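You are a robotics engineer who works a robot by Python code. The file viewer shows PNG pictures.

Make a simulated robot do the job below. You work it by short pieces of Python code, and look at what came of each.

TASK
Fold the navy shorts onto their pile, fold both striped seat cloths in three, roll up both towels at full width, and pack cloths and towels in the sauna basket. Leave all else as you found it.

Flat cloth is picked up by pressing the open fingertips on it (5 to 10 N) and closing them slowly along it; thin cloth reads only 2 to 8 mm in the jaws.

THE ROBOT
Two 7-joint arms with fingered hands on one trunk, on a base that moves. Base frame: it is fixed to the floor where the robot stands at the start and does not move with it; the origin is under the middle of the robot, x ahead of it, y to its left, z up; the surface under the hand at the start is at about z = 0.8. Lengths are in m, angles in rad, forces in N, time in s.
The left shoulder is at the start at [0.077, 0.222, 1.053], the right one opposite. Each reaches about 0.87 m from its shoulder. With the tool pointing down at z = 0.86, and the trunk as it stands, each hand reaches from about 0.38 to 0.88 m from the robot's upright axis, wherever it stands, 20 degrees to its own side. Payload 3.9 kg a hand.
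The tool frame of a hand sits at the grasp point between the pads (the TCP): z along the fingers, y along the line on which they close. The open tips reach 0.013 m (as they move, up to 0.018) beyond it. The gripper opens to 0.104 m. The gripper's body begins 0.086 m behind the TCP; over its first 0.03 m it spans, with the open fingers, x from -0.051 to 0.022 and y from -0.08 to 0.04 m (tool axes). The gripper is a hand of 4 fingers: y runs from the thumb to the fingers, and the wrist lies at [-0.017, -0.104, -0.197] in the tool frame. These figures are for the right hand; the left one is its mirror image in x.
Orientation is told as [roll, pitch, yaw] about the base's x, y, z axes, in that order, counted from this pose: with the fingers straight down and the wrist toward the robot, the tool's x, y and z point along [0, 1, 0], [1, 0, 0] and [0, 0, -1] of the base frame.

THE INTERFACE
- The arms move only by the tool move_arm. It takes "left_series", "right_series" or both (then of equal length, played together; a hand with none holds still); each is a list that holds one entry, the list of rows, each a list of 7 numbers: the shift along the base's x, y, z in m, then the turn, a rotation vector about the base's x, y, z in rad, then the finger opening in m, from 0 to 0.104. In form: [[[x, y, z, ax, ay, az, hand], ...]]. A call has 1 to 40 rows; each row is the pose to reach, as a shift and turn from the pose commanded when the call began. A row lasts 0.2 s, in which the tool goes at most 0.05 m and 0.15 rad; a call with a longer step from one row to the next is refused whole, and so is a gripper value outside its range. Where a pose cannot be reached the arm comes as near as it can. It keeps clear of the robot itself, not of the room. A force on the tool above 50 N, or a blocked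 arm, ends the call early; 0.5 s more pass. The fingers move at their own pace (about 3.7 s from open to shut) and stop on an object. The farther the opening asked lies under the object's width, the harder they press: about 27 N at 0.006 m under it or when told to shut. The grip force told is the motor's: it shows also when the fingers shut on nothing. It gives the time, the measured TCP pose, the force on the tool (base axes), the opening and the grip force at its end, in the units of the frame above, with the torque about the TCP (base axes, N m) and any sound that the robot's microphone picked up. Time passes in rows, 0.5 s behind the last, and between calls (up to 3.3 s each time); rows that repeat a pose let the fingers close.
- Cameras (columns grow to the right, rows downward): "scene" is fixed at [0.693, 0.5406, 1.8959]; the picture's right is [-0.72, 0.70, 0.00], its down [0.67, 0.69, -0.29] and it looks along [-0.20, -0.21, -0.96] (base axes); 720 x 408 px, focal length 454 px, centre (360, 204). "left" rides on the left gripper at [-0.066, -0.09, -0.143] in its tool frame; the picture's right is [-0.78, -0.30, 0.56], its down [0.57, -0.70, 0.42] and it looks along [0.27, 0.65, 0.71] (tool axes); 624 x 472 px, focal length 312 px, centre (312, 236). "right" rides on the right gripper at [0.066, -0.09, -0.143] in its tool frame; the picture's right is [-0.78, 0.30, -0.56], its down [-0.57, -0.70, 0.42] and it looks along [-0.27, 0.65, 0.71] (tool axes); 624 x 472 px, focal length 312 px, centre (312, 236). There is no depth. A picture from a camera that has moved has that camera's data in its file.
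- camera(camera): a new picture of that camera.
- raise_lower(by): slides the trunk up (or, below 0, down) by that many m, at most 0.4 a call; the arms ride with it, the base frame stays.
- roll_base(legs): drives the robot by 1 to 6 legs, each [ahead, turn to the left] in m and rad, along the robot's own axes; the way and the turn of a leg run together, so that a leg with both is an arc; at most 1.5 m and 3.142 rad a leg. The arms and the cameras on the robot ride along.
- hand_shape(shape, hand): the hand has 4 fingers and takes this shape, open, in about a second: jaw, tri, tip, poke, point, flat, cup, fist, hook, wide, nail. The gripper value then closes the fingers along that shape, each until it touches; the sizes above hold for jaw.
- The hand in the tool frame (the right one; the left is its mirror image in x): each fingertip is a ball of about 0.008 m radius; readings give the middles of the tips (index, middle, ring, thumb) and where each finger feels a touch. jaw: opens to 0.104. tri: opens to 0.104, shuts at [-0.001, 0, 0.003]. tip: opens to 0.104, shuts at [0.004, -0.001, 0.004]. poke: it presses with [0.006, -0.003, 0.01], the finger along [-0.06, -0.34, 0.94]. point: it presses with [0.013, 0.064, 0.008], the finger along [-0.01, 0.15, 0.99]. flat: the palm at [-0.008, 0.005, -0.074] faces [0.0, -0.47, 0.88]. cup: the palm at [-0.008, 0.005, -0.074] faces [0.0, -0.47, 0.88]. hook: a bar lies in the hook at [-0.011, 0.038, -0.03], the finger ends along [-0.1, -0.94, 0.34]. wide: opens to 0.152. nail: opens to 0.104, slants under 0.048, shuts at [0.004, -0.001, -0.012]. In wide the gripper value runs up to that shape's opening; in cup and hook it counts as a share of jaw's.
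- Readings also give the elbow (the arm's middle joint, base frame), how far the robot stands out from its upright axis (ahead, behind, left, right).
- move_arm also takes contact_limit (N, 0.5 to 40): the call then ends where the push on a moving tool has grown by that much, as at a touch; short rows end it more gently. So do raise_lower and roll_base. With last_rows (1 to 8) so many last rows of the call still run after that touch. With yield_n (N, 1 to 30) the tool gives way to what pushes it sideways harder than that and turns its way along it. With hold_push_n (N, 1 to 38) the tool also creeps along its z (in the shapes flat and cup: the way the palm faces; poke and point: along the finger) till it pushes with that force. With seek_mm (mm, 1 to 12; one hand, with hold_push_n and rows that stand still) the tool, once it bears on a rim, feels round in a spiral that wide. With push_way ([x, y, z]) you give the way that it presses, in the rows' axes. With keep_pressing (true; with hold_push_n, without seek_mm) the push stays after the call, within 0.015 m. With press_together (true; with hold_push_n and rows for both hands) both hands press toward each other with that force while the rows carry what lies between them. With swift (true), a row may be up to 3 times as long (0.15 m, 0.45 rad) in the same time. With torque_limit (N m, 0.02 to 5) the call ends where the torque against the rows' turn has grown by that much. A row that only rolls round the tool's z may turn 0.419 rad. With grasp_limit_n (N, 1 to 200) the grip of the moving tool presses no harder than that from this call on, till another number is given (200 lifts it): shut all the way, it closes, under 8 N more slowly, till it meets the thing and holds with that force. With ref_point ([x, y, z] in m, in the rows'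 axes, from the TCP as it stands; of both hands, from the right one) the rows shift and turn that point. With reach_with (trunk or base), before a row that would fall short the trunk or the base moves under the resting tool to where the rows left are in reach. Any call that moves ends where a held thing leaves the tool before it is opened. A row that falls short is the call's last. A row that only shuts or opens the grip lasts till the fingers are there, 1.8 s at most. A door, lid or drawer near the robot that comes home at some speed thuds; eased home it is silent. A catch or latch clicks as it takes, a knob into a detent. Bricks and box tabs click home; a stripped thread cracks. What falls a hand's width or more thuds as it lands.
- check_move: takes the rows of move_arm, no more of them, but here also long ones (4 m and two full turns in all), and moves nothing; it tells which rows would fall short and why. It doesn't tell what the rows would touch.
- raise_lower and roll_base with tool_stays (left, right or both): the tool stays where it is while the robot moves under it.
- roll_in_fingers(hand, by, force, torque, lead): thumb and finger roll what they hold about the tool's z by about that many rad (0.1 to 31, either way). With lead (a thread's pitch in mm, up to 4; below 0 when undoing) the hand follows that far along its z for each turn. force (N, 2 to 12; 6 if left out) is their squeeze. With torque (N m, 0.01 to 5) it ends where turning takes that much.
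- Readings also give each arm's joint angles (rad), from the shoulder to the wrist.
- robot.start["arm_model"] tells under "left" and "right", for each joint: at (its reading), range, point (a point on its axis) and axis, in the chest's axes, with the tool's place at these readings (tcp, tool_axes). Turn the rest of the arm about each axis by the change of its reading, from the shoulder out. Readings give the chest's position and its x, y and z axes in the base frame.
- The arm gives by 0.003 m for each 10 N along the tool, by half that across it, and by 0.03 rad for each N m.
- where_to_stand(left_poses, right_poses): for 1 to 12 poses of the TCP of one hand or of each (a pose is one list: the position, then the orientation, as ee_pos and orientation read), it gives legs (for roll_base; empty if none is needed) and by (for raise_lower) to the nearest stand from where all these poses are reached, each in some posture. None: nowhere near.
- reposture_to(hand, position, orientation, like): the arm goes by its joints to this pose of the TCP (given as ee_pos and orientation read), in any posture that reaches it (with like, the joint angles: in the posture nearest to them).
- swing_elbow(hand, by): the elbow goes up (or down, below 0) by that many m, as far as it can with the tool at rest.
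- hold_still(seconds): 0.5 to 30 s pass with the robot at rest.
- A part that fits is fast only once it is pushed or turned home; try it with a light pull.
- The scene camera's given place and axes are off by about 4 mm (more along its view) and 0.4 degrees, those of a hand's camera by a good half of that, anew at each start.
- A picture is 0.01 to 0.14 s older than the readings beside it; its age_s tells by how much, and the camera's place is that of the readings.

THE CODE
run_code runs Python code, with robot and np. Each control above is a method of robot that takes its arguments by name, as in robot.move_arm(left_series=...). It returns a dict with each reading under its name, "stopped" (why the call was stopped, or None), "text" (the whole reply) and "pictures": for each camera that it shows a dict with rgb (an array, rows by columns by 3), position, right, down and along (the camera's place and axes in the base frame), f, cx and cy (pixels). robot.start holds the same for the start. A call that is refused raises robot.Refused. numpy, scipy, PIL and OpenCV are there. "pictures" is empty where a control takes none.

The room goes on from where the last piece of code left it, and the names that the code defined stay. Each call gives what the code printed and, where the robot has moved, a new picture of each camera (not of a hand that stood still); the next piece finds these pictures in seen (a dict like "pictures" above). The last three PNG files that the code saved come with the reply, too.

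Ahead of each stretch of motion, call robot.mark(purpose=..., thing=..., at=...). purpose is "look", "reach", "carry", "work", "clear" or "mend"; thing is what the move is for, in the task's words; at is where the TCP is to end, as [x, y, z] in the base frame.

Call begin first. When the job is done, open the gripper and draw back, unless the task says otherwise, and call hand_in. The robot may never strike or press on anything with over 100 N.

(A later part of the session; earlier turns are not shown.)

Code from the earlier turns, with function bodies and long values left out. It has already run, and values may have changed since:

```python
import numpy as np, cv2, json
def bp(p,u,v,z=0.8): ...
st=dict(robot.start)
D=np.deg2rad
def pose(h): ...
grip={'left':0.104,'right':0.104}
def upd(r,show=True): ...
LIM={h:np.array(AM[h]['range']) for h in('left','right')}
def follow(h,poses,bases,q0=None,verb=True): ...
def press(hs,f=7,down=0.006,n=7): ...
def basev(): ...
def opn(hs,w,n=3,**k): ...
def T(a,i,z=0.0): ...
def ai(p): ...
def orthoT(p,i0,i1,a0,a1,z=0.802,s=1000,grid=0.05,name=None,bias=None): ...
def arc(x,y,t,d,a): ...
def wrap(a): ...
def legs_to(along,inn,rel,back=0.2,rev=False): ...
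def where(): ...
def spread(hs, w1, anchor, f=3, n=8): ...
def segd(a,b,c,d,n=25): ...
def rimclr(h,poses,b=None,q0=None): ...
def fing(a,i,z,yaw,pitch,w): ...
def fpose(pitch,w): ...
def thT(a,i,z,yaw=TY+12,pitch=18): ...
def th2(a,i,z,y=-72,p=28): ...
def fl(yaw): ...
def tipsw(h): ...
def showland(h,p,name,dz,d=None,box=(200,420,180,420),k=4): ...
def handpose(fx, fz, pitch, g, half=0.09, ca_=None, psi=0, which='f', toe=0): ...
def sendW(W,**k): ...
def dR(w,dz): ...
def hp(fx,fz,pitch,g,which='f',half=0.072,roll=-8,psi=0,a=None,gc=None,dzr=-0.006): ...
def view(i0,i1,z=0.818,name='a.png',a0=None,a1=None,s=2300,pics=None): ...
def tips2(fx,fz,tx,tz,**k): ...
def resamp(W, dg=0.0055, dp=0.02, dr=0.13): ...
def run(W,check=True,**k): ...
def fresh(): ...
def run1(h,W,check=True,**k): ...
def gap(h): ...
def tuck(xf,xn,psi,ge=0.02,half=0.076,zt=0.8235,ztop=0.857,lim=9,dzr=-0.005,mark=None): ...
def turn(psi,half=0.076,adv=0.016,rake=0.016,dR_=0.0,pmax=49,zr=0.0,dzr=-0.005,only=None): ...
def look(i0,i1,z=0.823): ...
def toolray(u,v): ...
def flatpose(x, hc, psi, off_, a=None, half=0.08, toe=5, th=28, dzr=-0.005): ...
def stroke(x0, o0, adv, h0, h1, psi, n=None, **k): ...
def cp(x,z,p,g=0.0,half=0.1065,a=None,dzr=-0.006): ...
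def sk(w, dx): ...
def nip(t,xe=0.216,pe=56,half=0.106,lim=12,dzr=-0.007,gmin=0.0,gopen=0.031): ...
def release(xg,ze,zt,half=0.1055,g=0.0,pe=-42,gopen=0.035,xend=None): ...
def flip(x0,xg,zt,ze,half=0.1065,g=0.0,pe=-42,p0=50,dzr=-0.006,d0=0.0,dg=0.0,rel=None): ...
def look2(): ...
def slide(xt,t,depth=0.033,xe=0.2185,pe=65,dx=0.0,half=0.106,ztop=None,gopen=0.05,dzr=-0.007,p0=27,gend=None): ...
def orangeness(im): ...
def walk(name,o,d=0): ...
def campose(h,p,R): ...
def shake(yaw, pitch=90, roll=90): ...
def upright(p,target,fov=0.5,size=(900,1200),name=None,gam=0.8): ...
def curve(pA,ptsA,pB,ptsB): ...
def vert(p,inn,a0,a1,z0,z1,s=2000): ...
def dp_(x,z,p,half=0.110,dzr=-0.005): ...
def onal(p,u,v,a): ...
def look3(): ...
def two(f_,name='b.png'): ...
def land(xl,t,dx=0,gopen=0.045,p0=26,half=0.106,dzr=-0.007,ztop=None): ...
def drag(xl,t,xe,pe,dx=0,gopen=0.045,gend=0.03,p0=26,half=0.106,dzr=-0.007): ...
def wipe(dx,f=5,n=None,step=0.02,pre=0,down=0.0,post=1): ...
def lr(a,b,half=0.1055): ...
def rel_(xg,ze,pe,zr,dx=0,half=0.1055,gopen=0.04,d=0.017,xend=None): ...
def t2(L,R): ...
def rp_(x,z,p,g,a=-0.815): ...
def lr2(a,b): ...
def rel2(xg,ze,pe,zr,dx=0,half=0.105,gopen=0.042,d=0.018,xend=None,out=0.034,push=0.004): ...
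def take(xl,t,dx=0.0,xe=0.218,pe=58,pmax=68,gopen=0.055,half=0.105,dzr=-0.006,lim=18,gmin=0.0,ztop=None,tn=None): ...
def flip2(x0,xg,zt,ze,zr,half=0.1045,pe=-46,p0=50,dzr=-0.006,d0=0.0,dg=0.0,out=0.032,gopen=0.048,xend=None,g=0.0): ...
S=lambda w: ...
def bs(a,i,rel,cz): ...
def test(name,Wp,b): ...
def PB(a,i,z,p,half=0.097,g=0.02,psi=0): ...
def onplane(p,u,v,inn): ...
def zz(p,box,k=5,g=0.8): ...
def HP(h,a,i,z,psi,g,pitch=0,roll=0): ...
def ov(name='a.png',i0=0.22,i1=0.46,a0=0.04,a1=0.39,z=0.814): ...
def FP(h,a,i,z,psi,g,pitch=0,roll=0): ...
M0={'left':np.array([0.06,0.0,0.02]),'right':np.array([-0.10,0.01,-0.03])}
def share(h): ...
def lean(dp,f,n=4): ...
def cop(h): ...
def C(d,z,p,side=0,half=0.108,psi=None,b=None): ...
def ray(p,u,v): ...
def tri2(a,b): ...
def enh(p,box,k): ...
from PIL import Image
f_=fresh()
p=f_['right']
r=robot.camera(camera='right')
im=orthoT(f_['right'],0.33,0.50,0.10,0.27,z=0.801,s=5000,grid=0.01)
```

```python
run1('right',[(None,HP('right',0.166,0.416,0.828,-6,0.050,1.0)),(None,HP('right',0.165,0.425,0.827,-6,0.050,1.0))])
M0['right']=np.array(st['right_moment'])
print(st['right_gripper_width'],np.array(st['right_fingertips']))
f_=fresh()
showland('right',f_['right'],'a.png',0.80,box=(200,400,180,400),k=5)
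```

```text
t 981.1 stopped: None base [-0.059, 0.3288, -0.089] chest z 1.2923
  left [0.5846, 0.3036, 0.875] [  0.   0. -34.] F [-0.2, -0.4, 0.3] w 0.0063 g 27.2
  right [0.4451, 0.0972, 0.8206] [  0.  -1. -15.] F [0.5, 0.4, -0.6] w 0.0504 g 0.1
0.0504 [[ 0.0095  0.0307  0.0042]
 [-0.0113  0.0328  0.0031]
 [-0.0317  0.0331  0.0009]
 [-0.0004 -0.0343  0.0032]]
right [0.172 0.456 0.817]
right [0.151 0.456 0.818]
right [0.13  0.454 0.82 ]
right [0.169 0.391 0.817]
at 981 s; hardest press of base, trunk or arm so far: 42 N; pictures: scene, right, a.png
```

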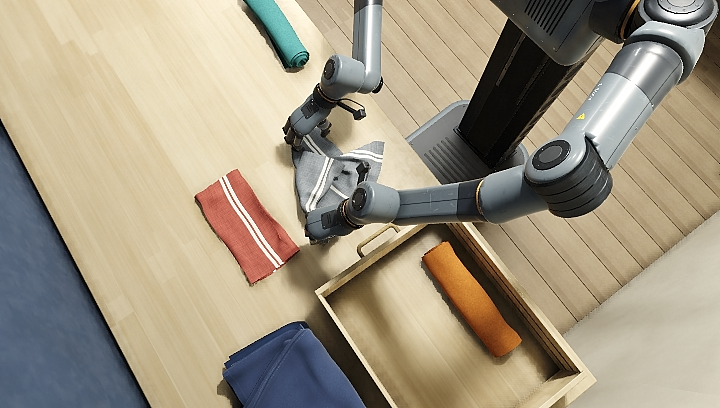

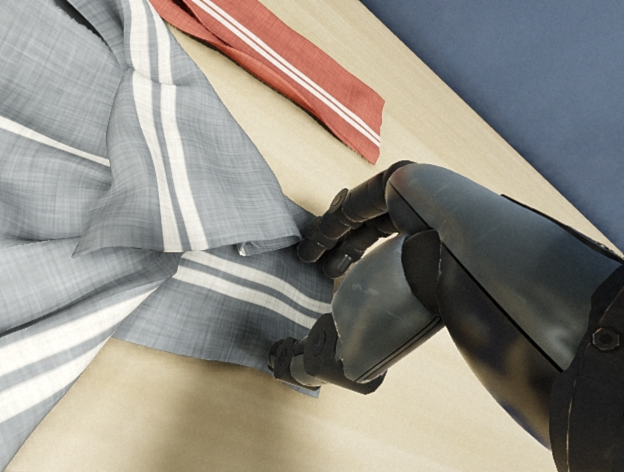

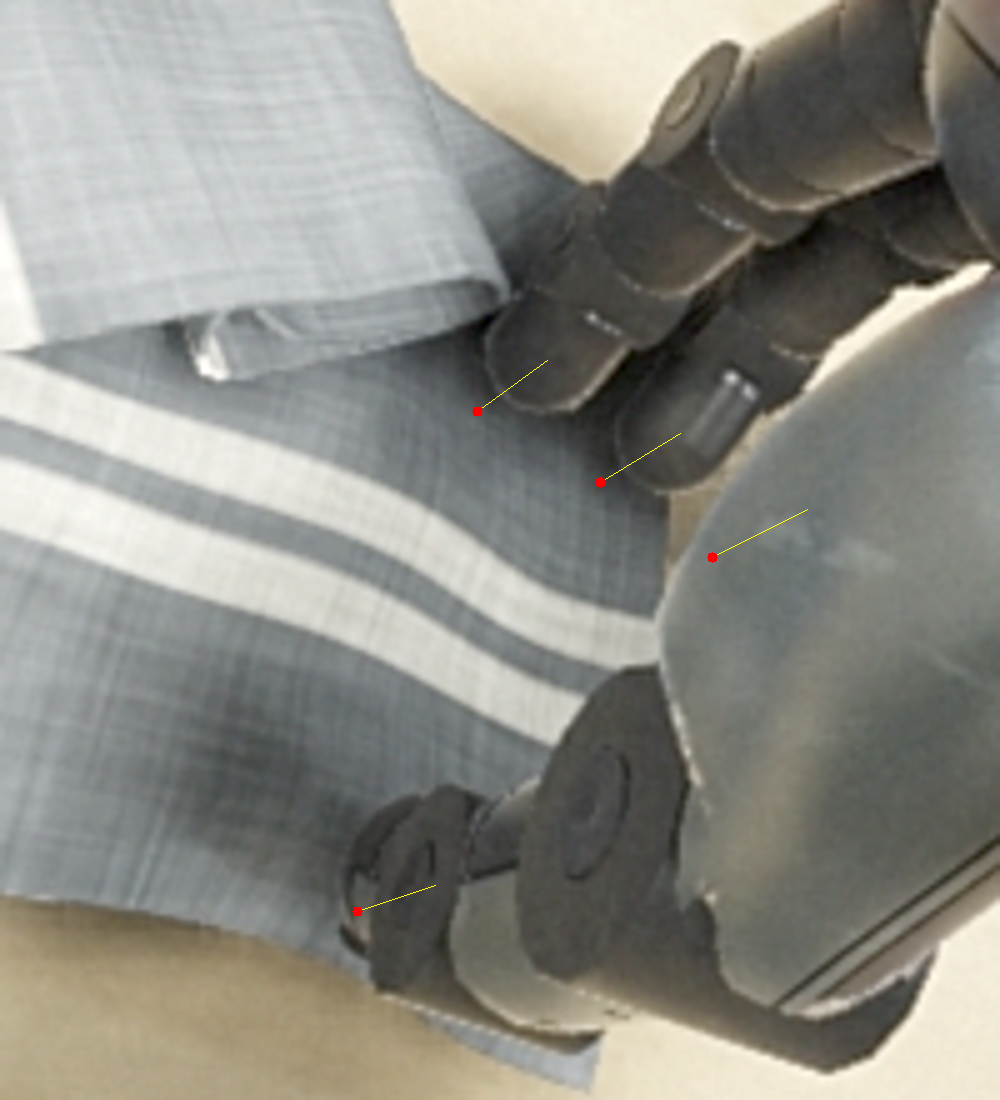

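```python
grip['right']=0.0505
press(['right'],f=9,down=0.010,n=6)
print(share('right'),cop('right'),ai(pose('right')[0]),np.array(st['right_fingertips']),np.rad2deg(st['right_orientation']))
```

```text
t 982.9 stopped: None base [-0.059, 0.3288, -0.09] chest z 1.2922
  left [0.5833, 0.3036, 0.8762] [  0.  -0. -34.] F [-0.3, -0.4, 0.3] w 0.0063 g 27.4
  right [0.4462, 0.0974, 0.8104] [  0.  -1. -15.] F [0.1, -0.8, 9.9] w 0.0508 g 0.1
F 9.9, centre of press -42 mm ahead of TCP (tips at +-33) -1.2523758957319768 [0.166 0.426 0.81 ] [[ 0.0095  0.0307  0.0042]
 [-0.0113  0.0328  0.0031]
 [-0.0317  0.0331  0.0009]
 [-0.0011 -0.0345  0.0021]] [  0.40107046  -0.80214091 -15.01149423]
at 983 s; hardest press of base, trunk or arm so far: 42 N; pictures: scene, right
```

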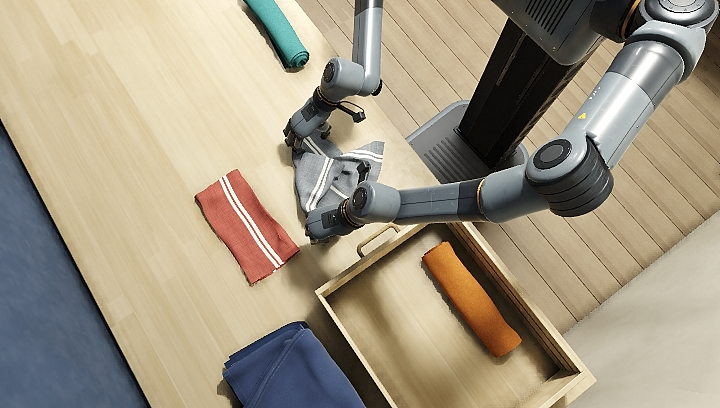

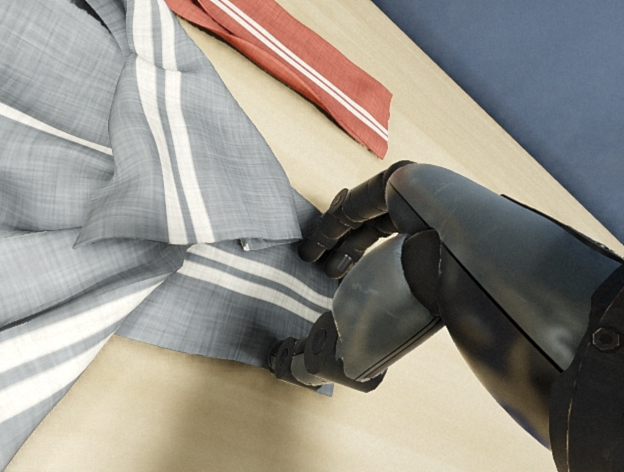

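```python
grip['right']=0.051
lean({'right':-1.4},9,n=3)
print(share('right'),cop('right'),np.array(st['right_fingertips']),np.rad2deg(st['right_orientation']))
if cop('right')<-0.75:
    lean({'right':-0.6},9,n=3)
    print(share('right'),cop('right'),np.array(st['right_fingertips']),np.rad2deg(st['right_orientation']))
def shut_p(hs,f,n,dpitch,**k):
    kw={}
    for h in hs:
        y=pose(h)[1][:,1].copy();y[2]=0;y/=np.linalg.norm(y);l=np.array([-y[1],y[0],0])
        kw[h+'_series']=[[[0,0,0,*map(float,-l*D(dpitch)*min(1,(i+1)/n)**2),float(grip[h]*max(0,1-(i+1)/n))] for i in range(n+2)]]
    r=upd(robot.move_arm(**kw,hold_push_n=f,**k))
    for h in hs:grip[h]=0.0
    return r
if abs(cop('right'))<0.8:
    r=shut_p(['right'],9,8,2.0)
    print(gap('right'),np.array(st['right_fingertips']))
f_=fresh()
o=zz(f_['right'],(220,400,200,400),5)
(o if hasattr(o,'save') else Image.fromarray(o)).save('a.png')
```

```text
F 8.2, centre of press -30 mm ahead of TCP (tips at +-34) -0.8982129798743045 [[ 0.0099  0.0328  0.0036]
 [-0.0113  0.0328  0.0031]
 [-0.0317  0.0331  0.0009]
 [ 0.001  -0.0337  0.0025]] [  0.17188734   0.         -14.89690267]
F 9.5, centre of press -3 mm ahead of TCP (tips at +-34) -0.08777165618454898 [[ 0.0099  0.0328  0.0036]
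 [-0.0113  0.0328  0.0031]
 [-0.0317  0.0331  0.0009]
 [ 0.0006 -0.0329  0.004 ]] [  0.11459156   0.34377468 -14.78231111]
t 987.7 stopped: None base [-0.0591, 0.3288, -0.09] chest z 1.2922
  left [0.5833, 0.3038, 0.8761] [  0.  -0. -34.] F [-0.1, -0.5, 0.2] w 0.0063 g 26.8
  right [0.4472, 0.0972, 0.8079] [  0.  -2. -15.] F [0.1, 0.1, 10.2] w 0.0092 g 27.0
-0.0019000000000000006 [[ 0.0081  0.0106  0.0032]
 [-0.011   0.011   0.0032]
 [-0.0295  0.0084  0.0003]
 [ 0.0007 -0.0043 -0.0004]]
at 989 s; hardest press of base, trunk or arm so far: 42 N; pictures: scene, right, a.png
```

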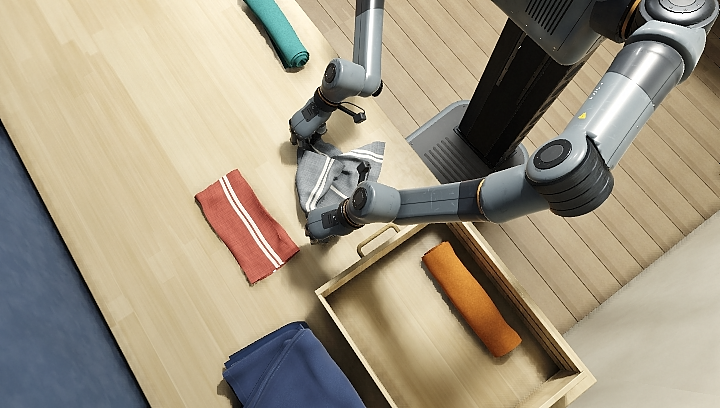

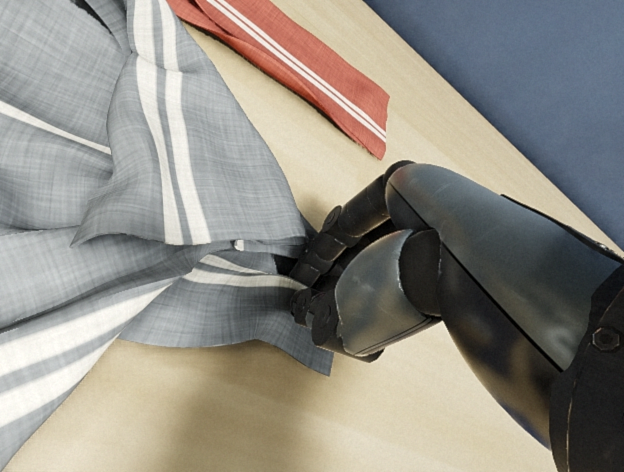

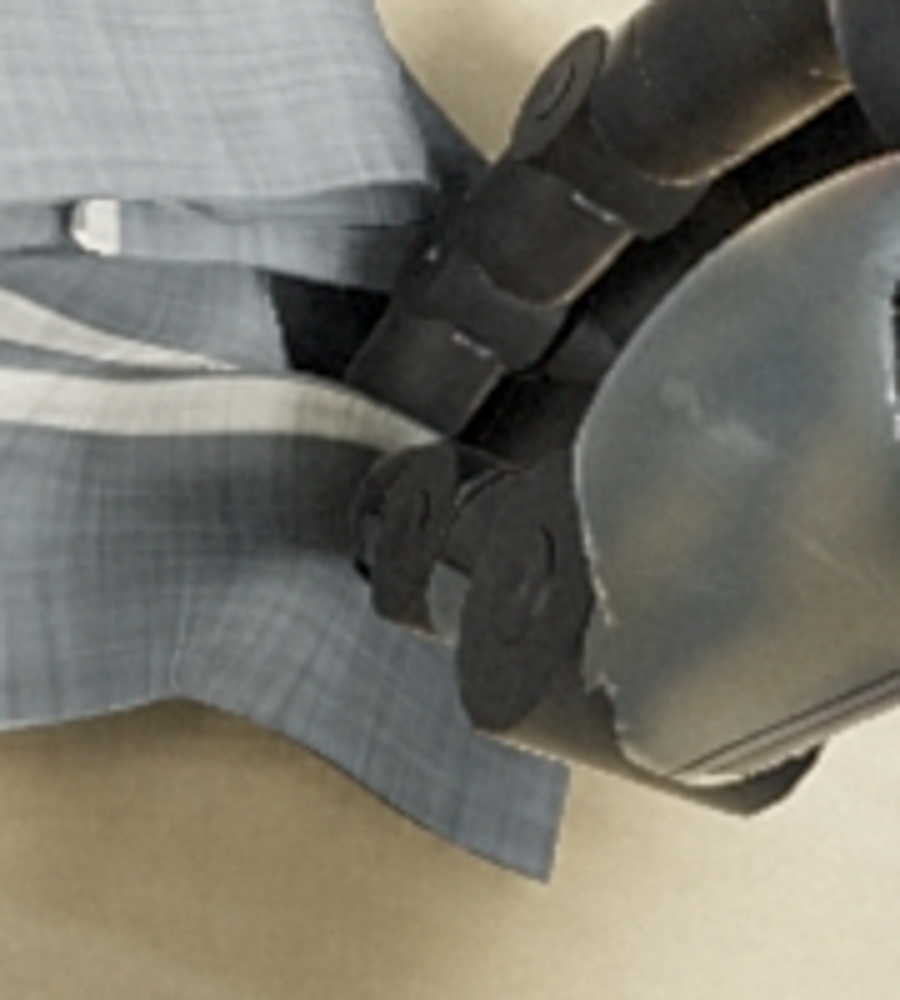

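```python
robot.mark(purpose='work',thing='grey striped seat cloth (straighten its edge)',at=[float(x) for x in T(0.085,0.355,0.83)])
W=[(None,HP('right',0.160,0.420,0.828,-6,0.0,1.5)),(None,HP('right',0.12,0.385,0.84,0,0.0,1.5)),(None,HP('right',0.085,0.36,0.835,4,0.0,1.5))]
run1('right',W,dp=0.015)
f_=fresh()
im=orthoT(f_['scene'],0.20,0.66,0.0,0.50,z=0.808,s=2000,grid=0.05)
Image.fromarray(im).save('b.png')
two(f_,'a.png')
```

```text
t 990.8 stopped: None base [-0.059, 0.3288, -0.09] chest z 1.2924
  left [0.5843, 0.303, 0.8754] [  0.  -0. -34.] F [-0.5, -0.7, 0.0] w 0.0059 g 26.7
  right [0.3669, 0.0274, 0.8232] [-0. -1. -5.] F [0.7, 0.6, -0.4] w 0.0057 g 27.1
at 992 s; hardest press of base, trunk or arm so far: 42 N; pictures: scene, right, b.png, a.png
```

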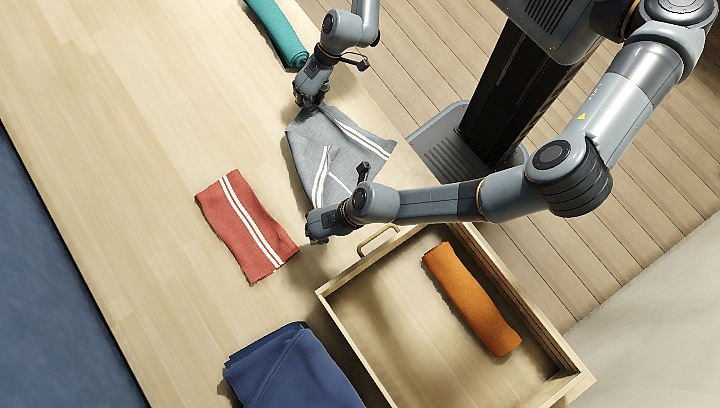

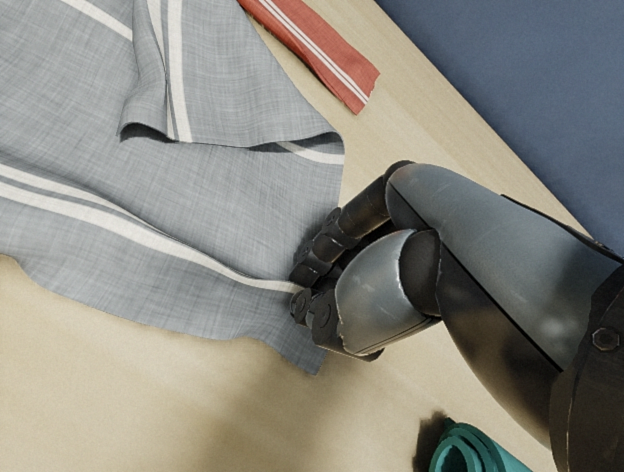

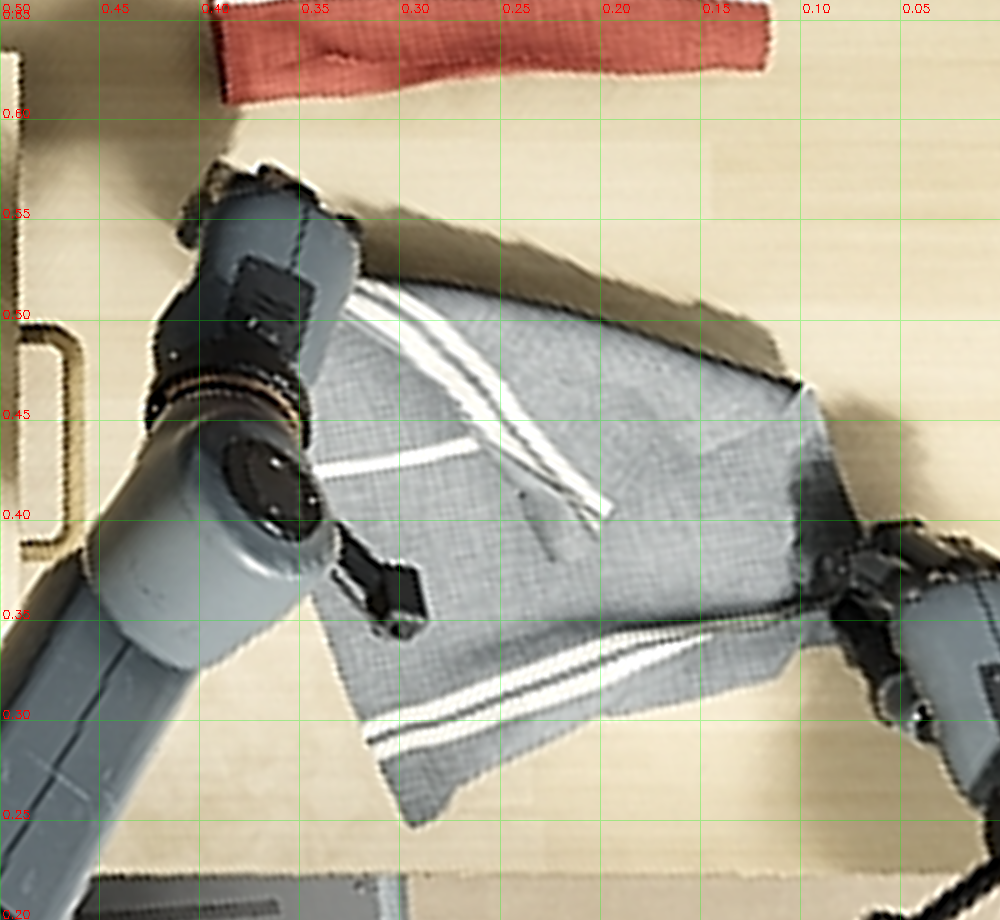

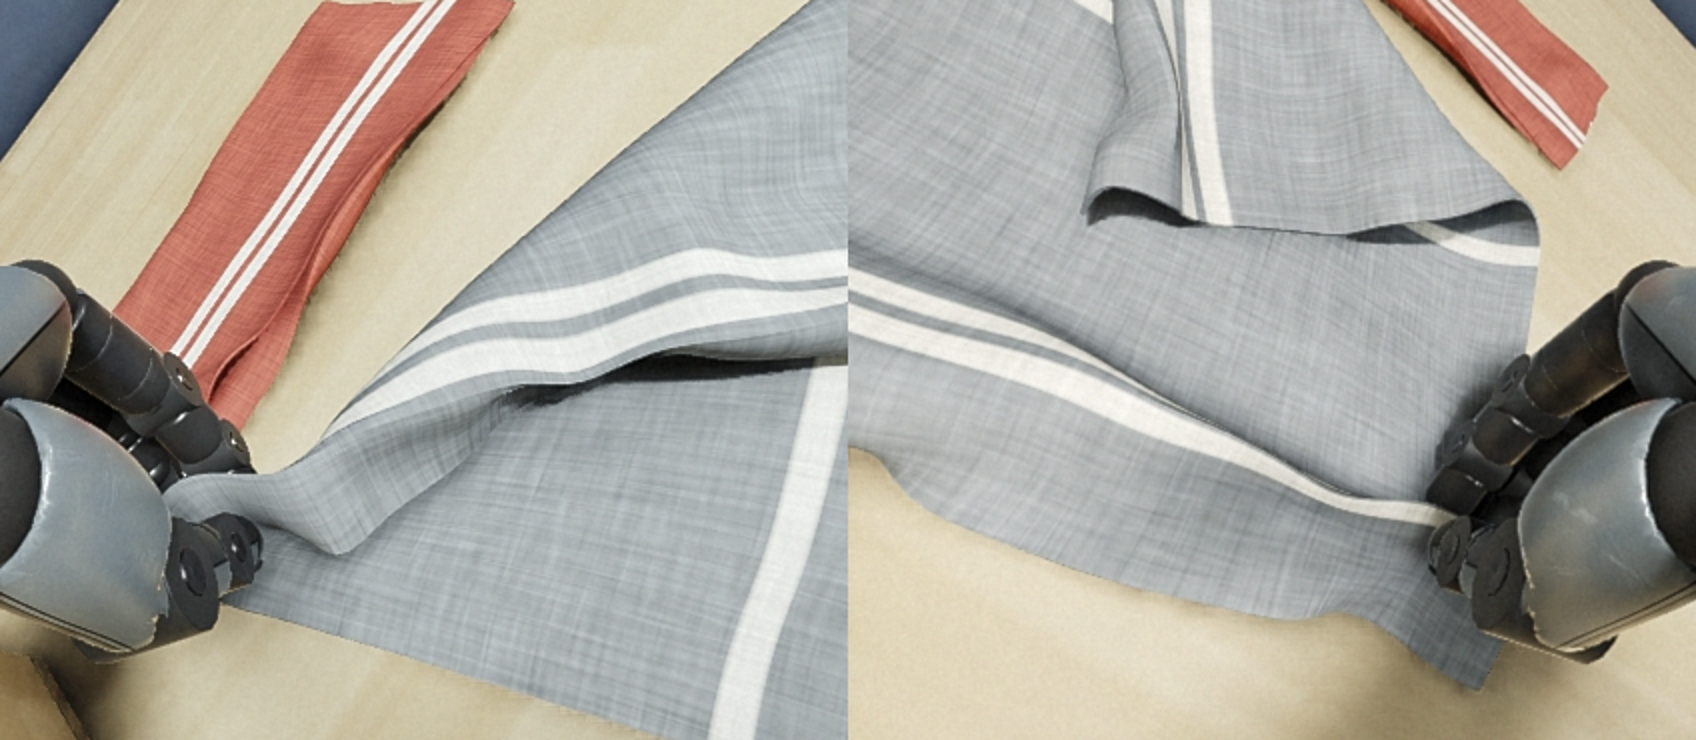

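```python
print(ai(pose('left')[0]))
Wl=[HP('left',0.398,0.538,0.85,-25,0.0,0),HP('left',0.398,0.538,0.85,-25,0.04,0),HP('left',0.39,0.51,0.90,-18,0.05,0),HP('left',0.33,0.38,0.90,5,0.05,1),HP('left',0.291,0.297,0.85,21,0.05,1),HP('left',0.291,0.297,0.818,21,0.05,1)]
o=follow('left',Wl,basev(),verb=False)
for q,e,w in o:
    mar=np.minimum(q-LIM['left'][:,0],LIM['left'][:,1]-q)
    print(round(e,4),q.round(2),mar.min().round(2),'elb',ai(w[3]).round(2),'wr',ai(w[5]).round(2))
run1('left',[(w,) for w in Wl],check='only',dp=0.04,dg=0.1)
```

```text
[0.391 0.53  0.875]
0.0001 [ 1.45  0.56 -2.21  1.3   0.47 -0.22  1.72] 0.35 elb [0.62 0.24 1.28] wr [0.46 0.45 1.05]
0.0001 [ 1.45  0.56 -2.21  1.3   0.47 -0.22  1.72] 0.35 elb [0.62 0.24 1.28] wr [0.46 0.45 1.05]
0.0002 [ 1.59  0.66 -2.2   1.59  0.51 -0.43  1.81] 0.36 elb [0.64 0.24 1.32] wr [0.44 0.42 1.1 ]
0.0 [ 1.53  0.58 -2.08  1.98  0.52 -1.14  2.25] 0.49 elb [0.62 0.25 1.3 ] wr [0.34 0.27 1.1 ]
0.0 [ 1.36  0.32 -2.04  1.93  0.6  -1.49  2.56] 0.45 elb [0.56 0.25 1.23] wr [0.27 0.19 1.04]
0.0 [ 1.31  0.27 -2.08  1.84  0.56 -1.45  2.57] 0.43 elb [0.55 0.24 1.21] wr [0.27 0.19 1.01]
CHECK 10 every row is in reach
at 992 s; hardest press of base, trunk or arm so far: 42 N; pictures: scene
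```

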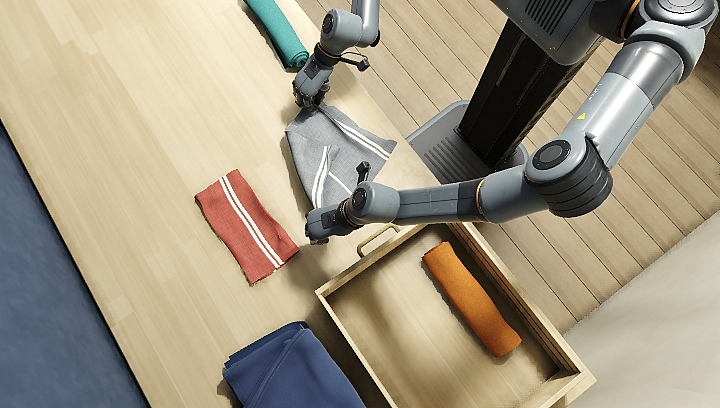

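```python
robot.mark(purpose='clear',thing='grey striped seat cloth (far corner)',at=[float(x) for x in T(0.393,0.532,0.85)])
run1('left',[(HP('left',0.393,0.532,0.85,-25,0.0,0),)])
opn(['left'],0.04)
robot.mark(purpose='reach',thing='grey striped seat cloth (near-left corner)',at=[float(x) for x in T(0.291,0.297,0.84)])
Rr=lambda psi:HP('right',0.085,0.36,0.835,psi,0.0,1.5)
W=[(HP('left',0.392,0.52,0.90,-22,0.05,0),Rr(5)),(HP('left',0.33,0.38,0.90,5,0.05,1),Rr(12)),(HP('left',0.291,0.297,0.842,21,0.05,1),Rr(15))]
run(W,dp=0.035,dg=0.1)
M0['left']=np.array(st['left_moment'])
f_=fresh()
print(st['left_gripper_width'])
showland('left',f_['left'],'a.png',0.807,box=(200,440,190,430),k=4)
ov('b.png',0.22,0.42,0.20,0.40,z=0.8075)
```

```text
t 992.6 stopped: None base [-0.059, 0.3288, -0.089] chest z 1.2925
  left [0.5866, 0.3062, 0.8496] [  0.   0. -34.] F [-0.4, -1.0, 0.2] w 0.0057 g 27.0
  right [0.3671, 0.0277, 0.823] [-0. -1. -5.] F [0.8, 0.9, -0.3] w 0.0057 g 26.6
t 996.3 stopped: None base [-0.059, 0.3288, -0.089] chest z 1.2919
  left [0.3388, 0.2408, 0.8417] [-0. -1. 12.] F [0.1, -0.4, 0.2] w 0.0489 g 0.1
  right [0.3694, 0.028, 0.8291] [-0. -1.  6.] F [0.7, 0.7, -0.6] w 0.0057 g 27.0
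0.0489
left [0.293 0.331 0.839]
left [0.312 0.325 0.838]
left [0.332 0.316 0.843]
left [0.28  0.267 0.839]
at 996 s; hardest press of base, trunk or arm so far: 42 N; pictures: scene, right, left, a.png, b.png
```

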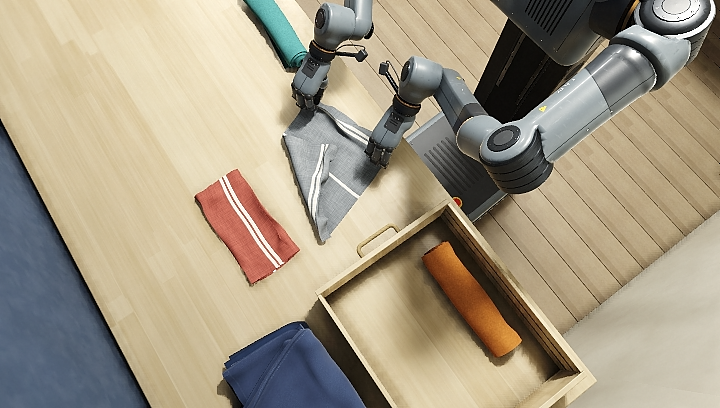

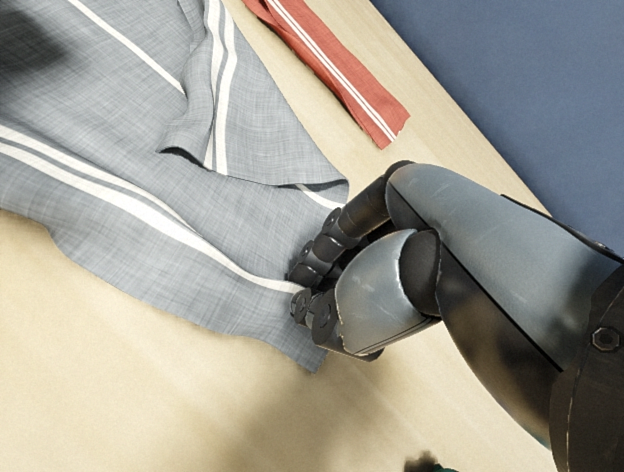

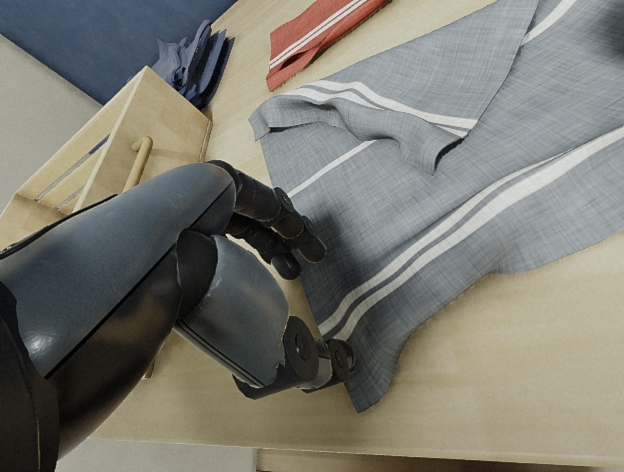

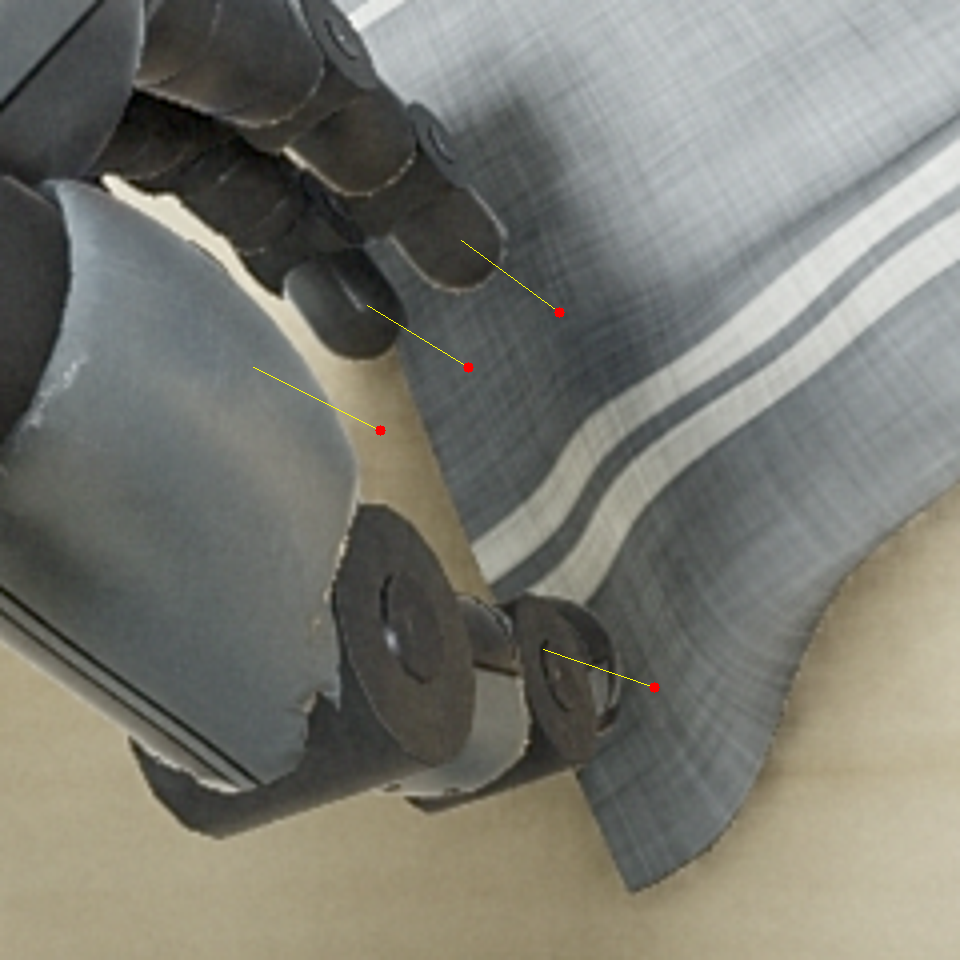

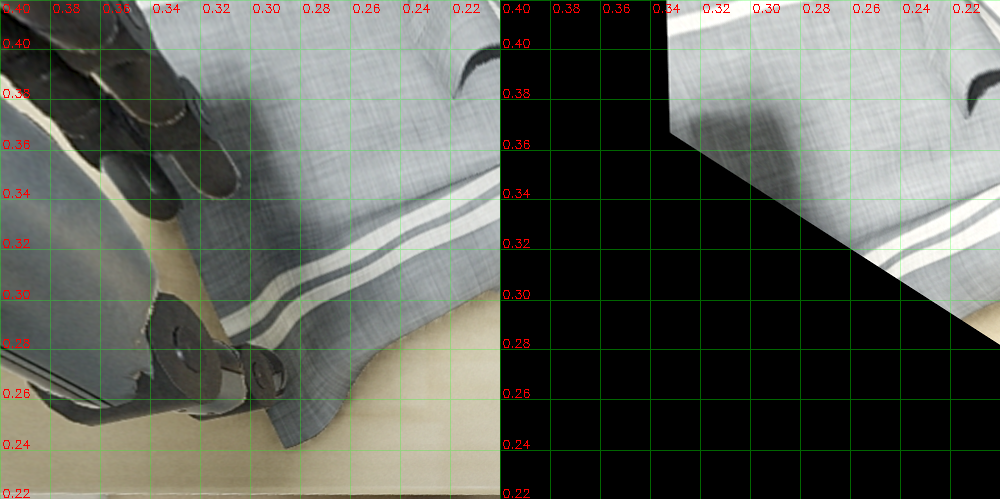

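```python
run1('left',[(HP('left',0.2885,0.292,0.827,22,0.05,1),)])
M0['left']=np.array(st['left_moment']);grip['left']=0.051
press(['left'],f=9,down=0.010,n=6)
print(share('left'),cop('left'),ai(pose('left')[0]),np.array(st['left_fingertips']),np.rad2deg(st['left_orientation']))
def balance(h,f=9,tgt=-0.2,tol=0.45,nmax=3):
    for i in range(nmax):
        c=cop(h)
        if abs(c-tgt)<tol:break
        d=np.clip((c-tgt)*0.8,-1.4,1.4) if abs(c)<0.95 else np.sign(c)*1.4
        lean({h:float(d)},f,n=3)
        print(' lean',round(d,2),share(h),round(cop(h),2),np.rad2deg(st[h+'_orientation']).round(1))
    return abs(cop(h)-tgt)<tol+0.1
ok=balance('left')
f_=fresh()
o=zz(f_['left'],(220,420,200,420),4)
(o if hasattr(o,'save') else Image.fromarray(o)).save('a.png')
print(ok)
```

```text
t 996.9 stopped: None base [-0.0591, 0.3288, -0.089] chest z 1.2919
  left [0.3334, 0.239, 0.8272] [ 0. -1. 13.] F [0.0, -0.3, 0.3] w 0.0489 g 0.1
  right [0.3692, 0.0276, 0.8291] [-0. -1.  6.] F [0.6, 0.5, -0.7] w 0.0057 g 27.0
t 998.3 stopped: None base [-0.0591, 0.3288, -0.089] chest z 1.292
  left [0.334, 0.2385, 0.8164] [ 0. -1. 13.] F [-0.6, 0.6, 9.9] w 0.0502 g 0.0
  right [0.3687, 0.0277, 0.8296] [-0. -1.  6.] F [0.4, 0.2, -0.4] w 0.0057 g 27.2
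F 9.9, centre of press -8 mm ahead of TCP (tips at +-34) -0.2285768319089577 [0.288 0.293 0.816] [[-0.0099  0.0325  0.0049]
 [ 0.0104  0.0332  0.0045]
 [ 0.0317  0.0327 -0.0005]
 [ 0.0002 -0.0337  0.0024]] [ 0.2864789  -1.03132403 12.77695883]
True
at 998 s; hardest press of base, trunk or arm so far: 42 N; pictures: scene, left, a.png
```

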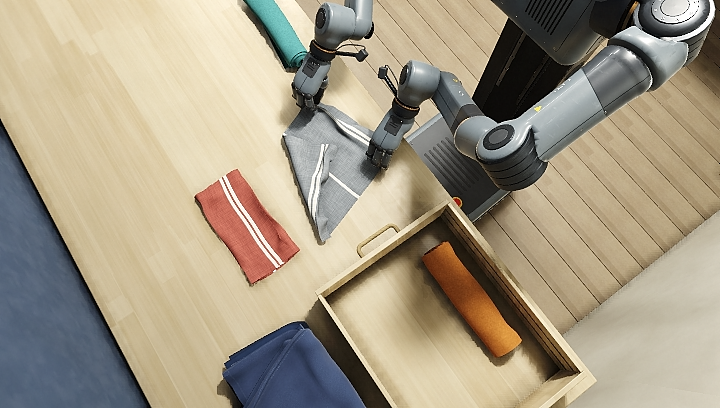

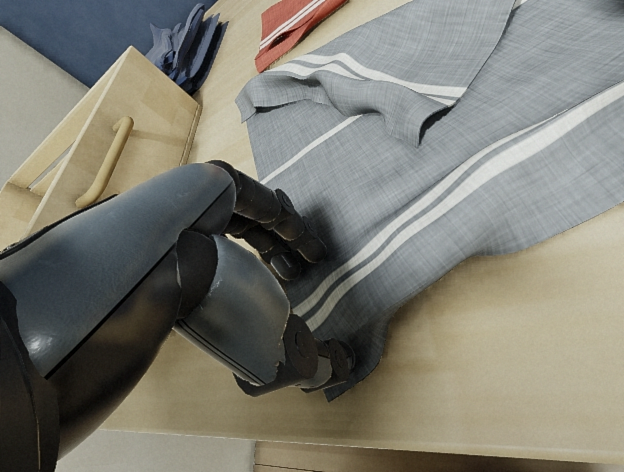

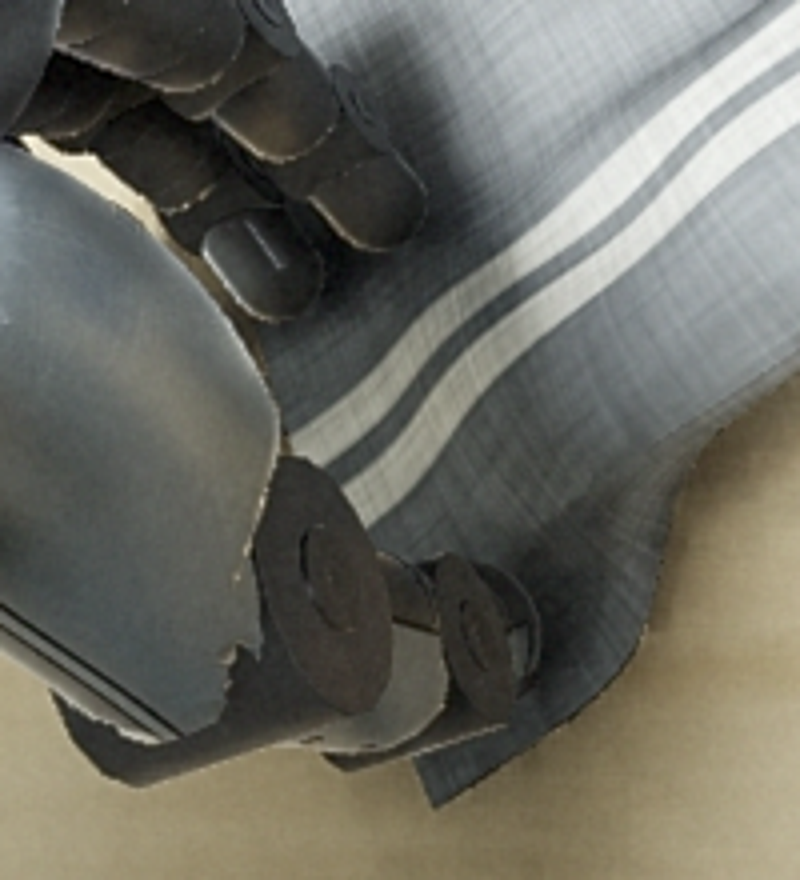

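```python
r=shut_p(['left'],9,8,2.0)
print(gap('left'),np.array(st['left_fingertips']))
f_=fresh()
o=zz(f_['left'],(220,420,200,420),4)
(o if hasattr(o,'save') else Image.fromarray(o)).save('a.png')
print(ai(pose('left')[0]),ai(pose('right')[0]),np.linalg.norm(pose('left')[0]-pose('right')[0]))
```

```text
t 1001.0 stopped: None base [-0.0591, 0.3288, -0.09] chest z 1.2921
  left [0.3335, 0.2384, 0.8145] [ 0. -3. 13.] F [-0.1, -1.0, 12.1] w 0.0109 g 27.5
  right [0.3686, 0.0274, 0.8297] [-0. -1.  6.] F [0.4, 0.5, -0.5] w 0.0057 g 26.7
-0.0023500000000000014 [[-0.0075  0.0135  0.003 ]
 [ 0.0113  0.0146  0.0025]
 [ 0.0296  0.0105 -0.0001]
 [-0.0001 -0.0006 -0.0006]]
[0.288 0.292 0.814] [0.085 0.36  0.83 ] 0.21443891904222984
at 1001 s; hardest press of base, trunk or arm so far: 42 N; pictures: scene, left, a.png
```

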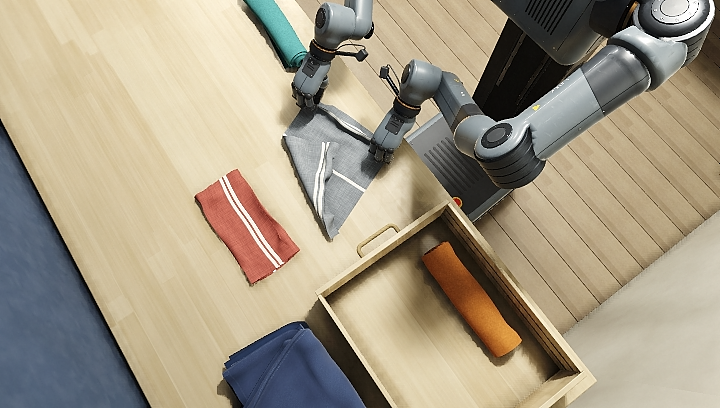

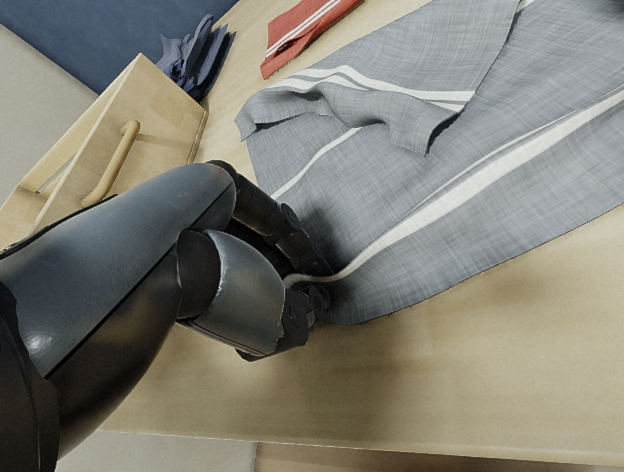

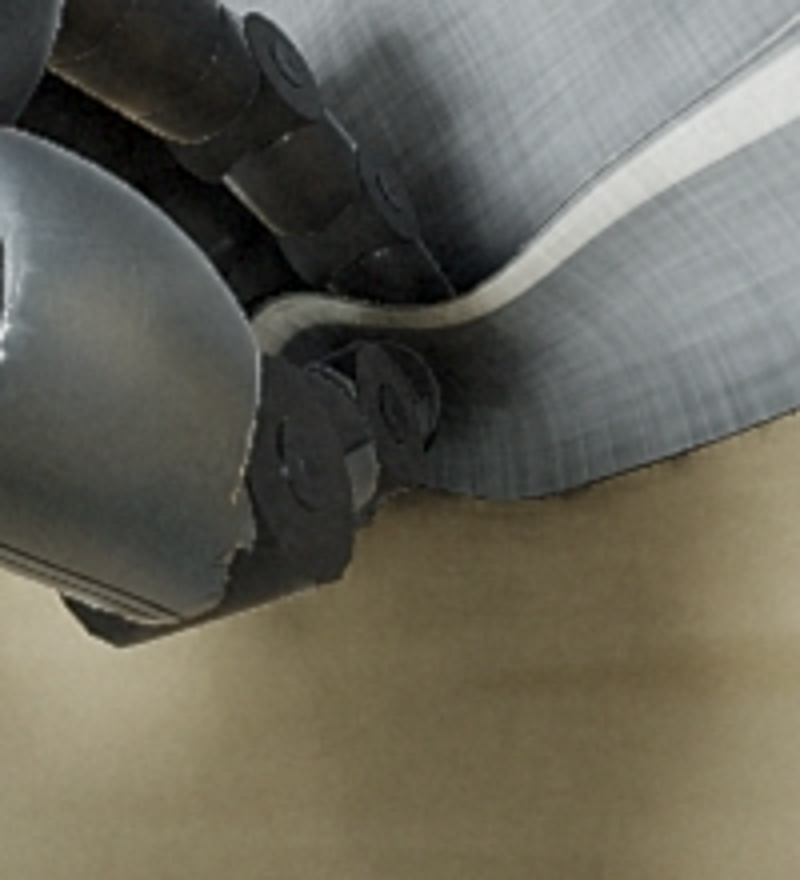

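```python
H=0.110
W=[PB(0.188,0.332,0.85,4,H,0.0,18),PB(0.23,0.40,1.0,12,H,0.0,12),PB(0.28,0.46,1.15,20,H,0.0,6),PB(0.31,0.50,1.275,25,H,0.0,0)]
test('lift',W,basev())
run(W,check='only',dp=0.03)
```

```text
lift
   l e0.000 m0.44 rim0.24 elb[0.56, 0.25, 1.23] d0.44 | e0.000 m0.30 rim0.31 elb[0.63, 0.24, 1.35] d0.37 | e0.000 m0.22 rim0.40 elb[0.7, 0.18, 1.43] d0.35 | e0.000 m0.32 rim0.50 elb[0.73, 0.13, 1.46] d0.38
   r e0.000 m0.46 rim0.49 elb[-0.16, 0.0, 1.16] d0.39 | e0.000 m0.22 rim0.49 elb[-0.17, 0.04, 1.19] d0.34 | e0.000 m0.16 rim0.53 elb[-0.14, 0.12, 1.2] d0.33 | e0.000 m0.26 rim0.58 elb[-0.1, 0.19, 1.24] d0.36
CHECK 18 every row is in reach
at 1001 s; hardest press of base, trunk or arm so far: 42 N; pictures: scene
```

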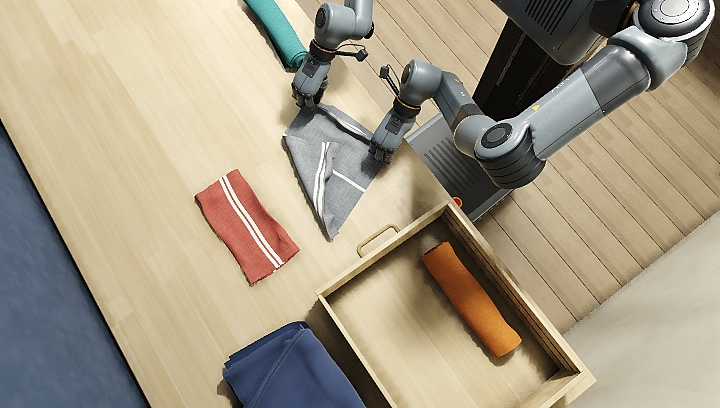

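```python
robot.mark(purpose='carry',thing='grey striped seat cloth',at=[float(x) for x in T(0.31,0.50,1.275)])
run(W,dp=0.028)
f_=fresh()
Image.fromarray(f_['scene']['rgb']).resize((1440,816)).save('scene.png')
two(f_,'a.png')
```

```text
t 1005.9 stopped: None base [-0.0591, 0.3288, -0.089] chest z 1.2928
  left [0.5587, 0.338, 1.2703] [  0. -25.  -9.] F [-0.6, -1.4, -1.1] w 0.008 g 27.2
  right [0.5255, 0.1204, 1.2687] [  0. -25.  -9.] F [0.2, 0.4, -0.5] w 0.0055 g 27.0
at 1007 s; hardest press of base, trunk or arm so far: 42 N; pictures: scene, right, left, scene.png, a.png
```

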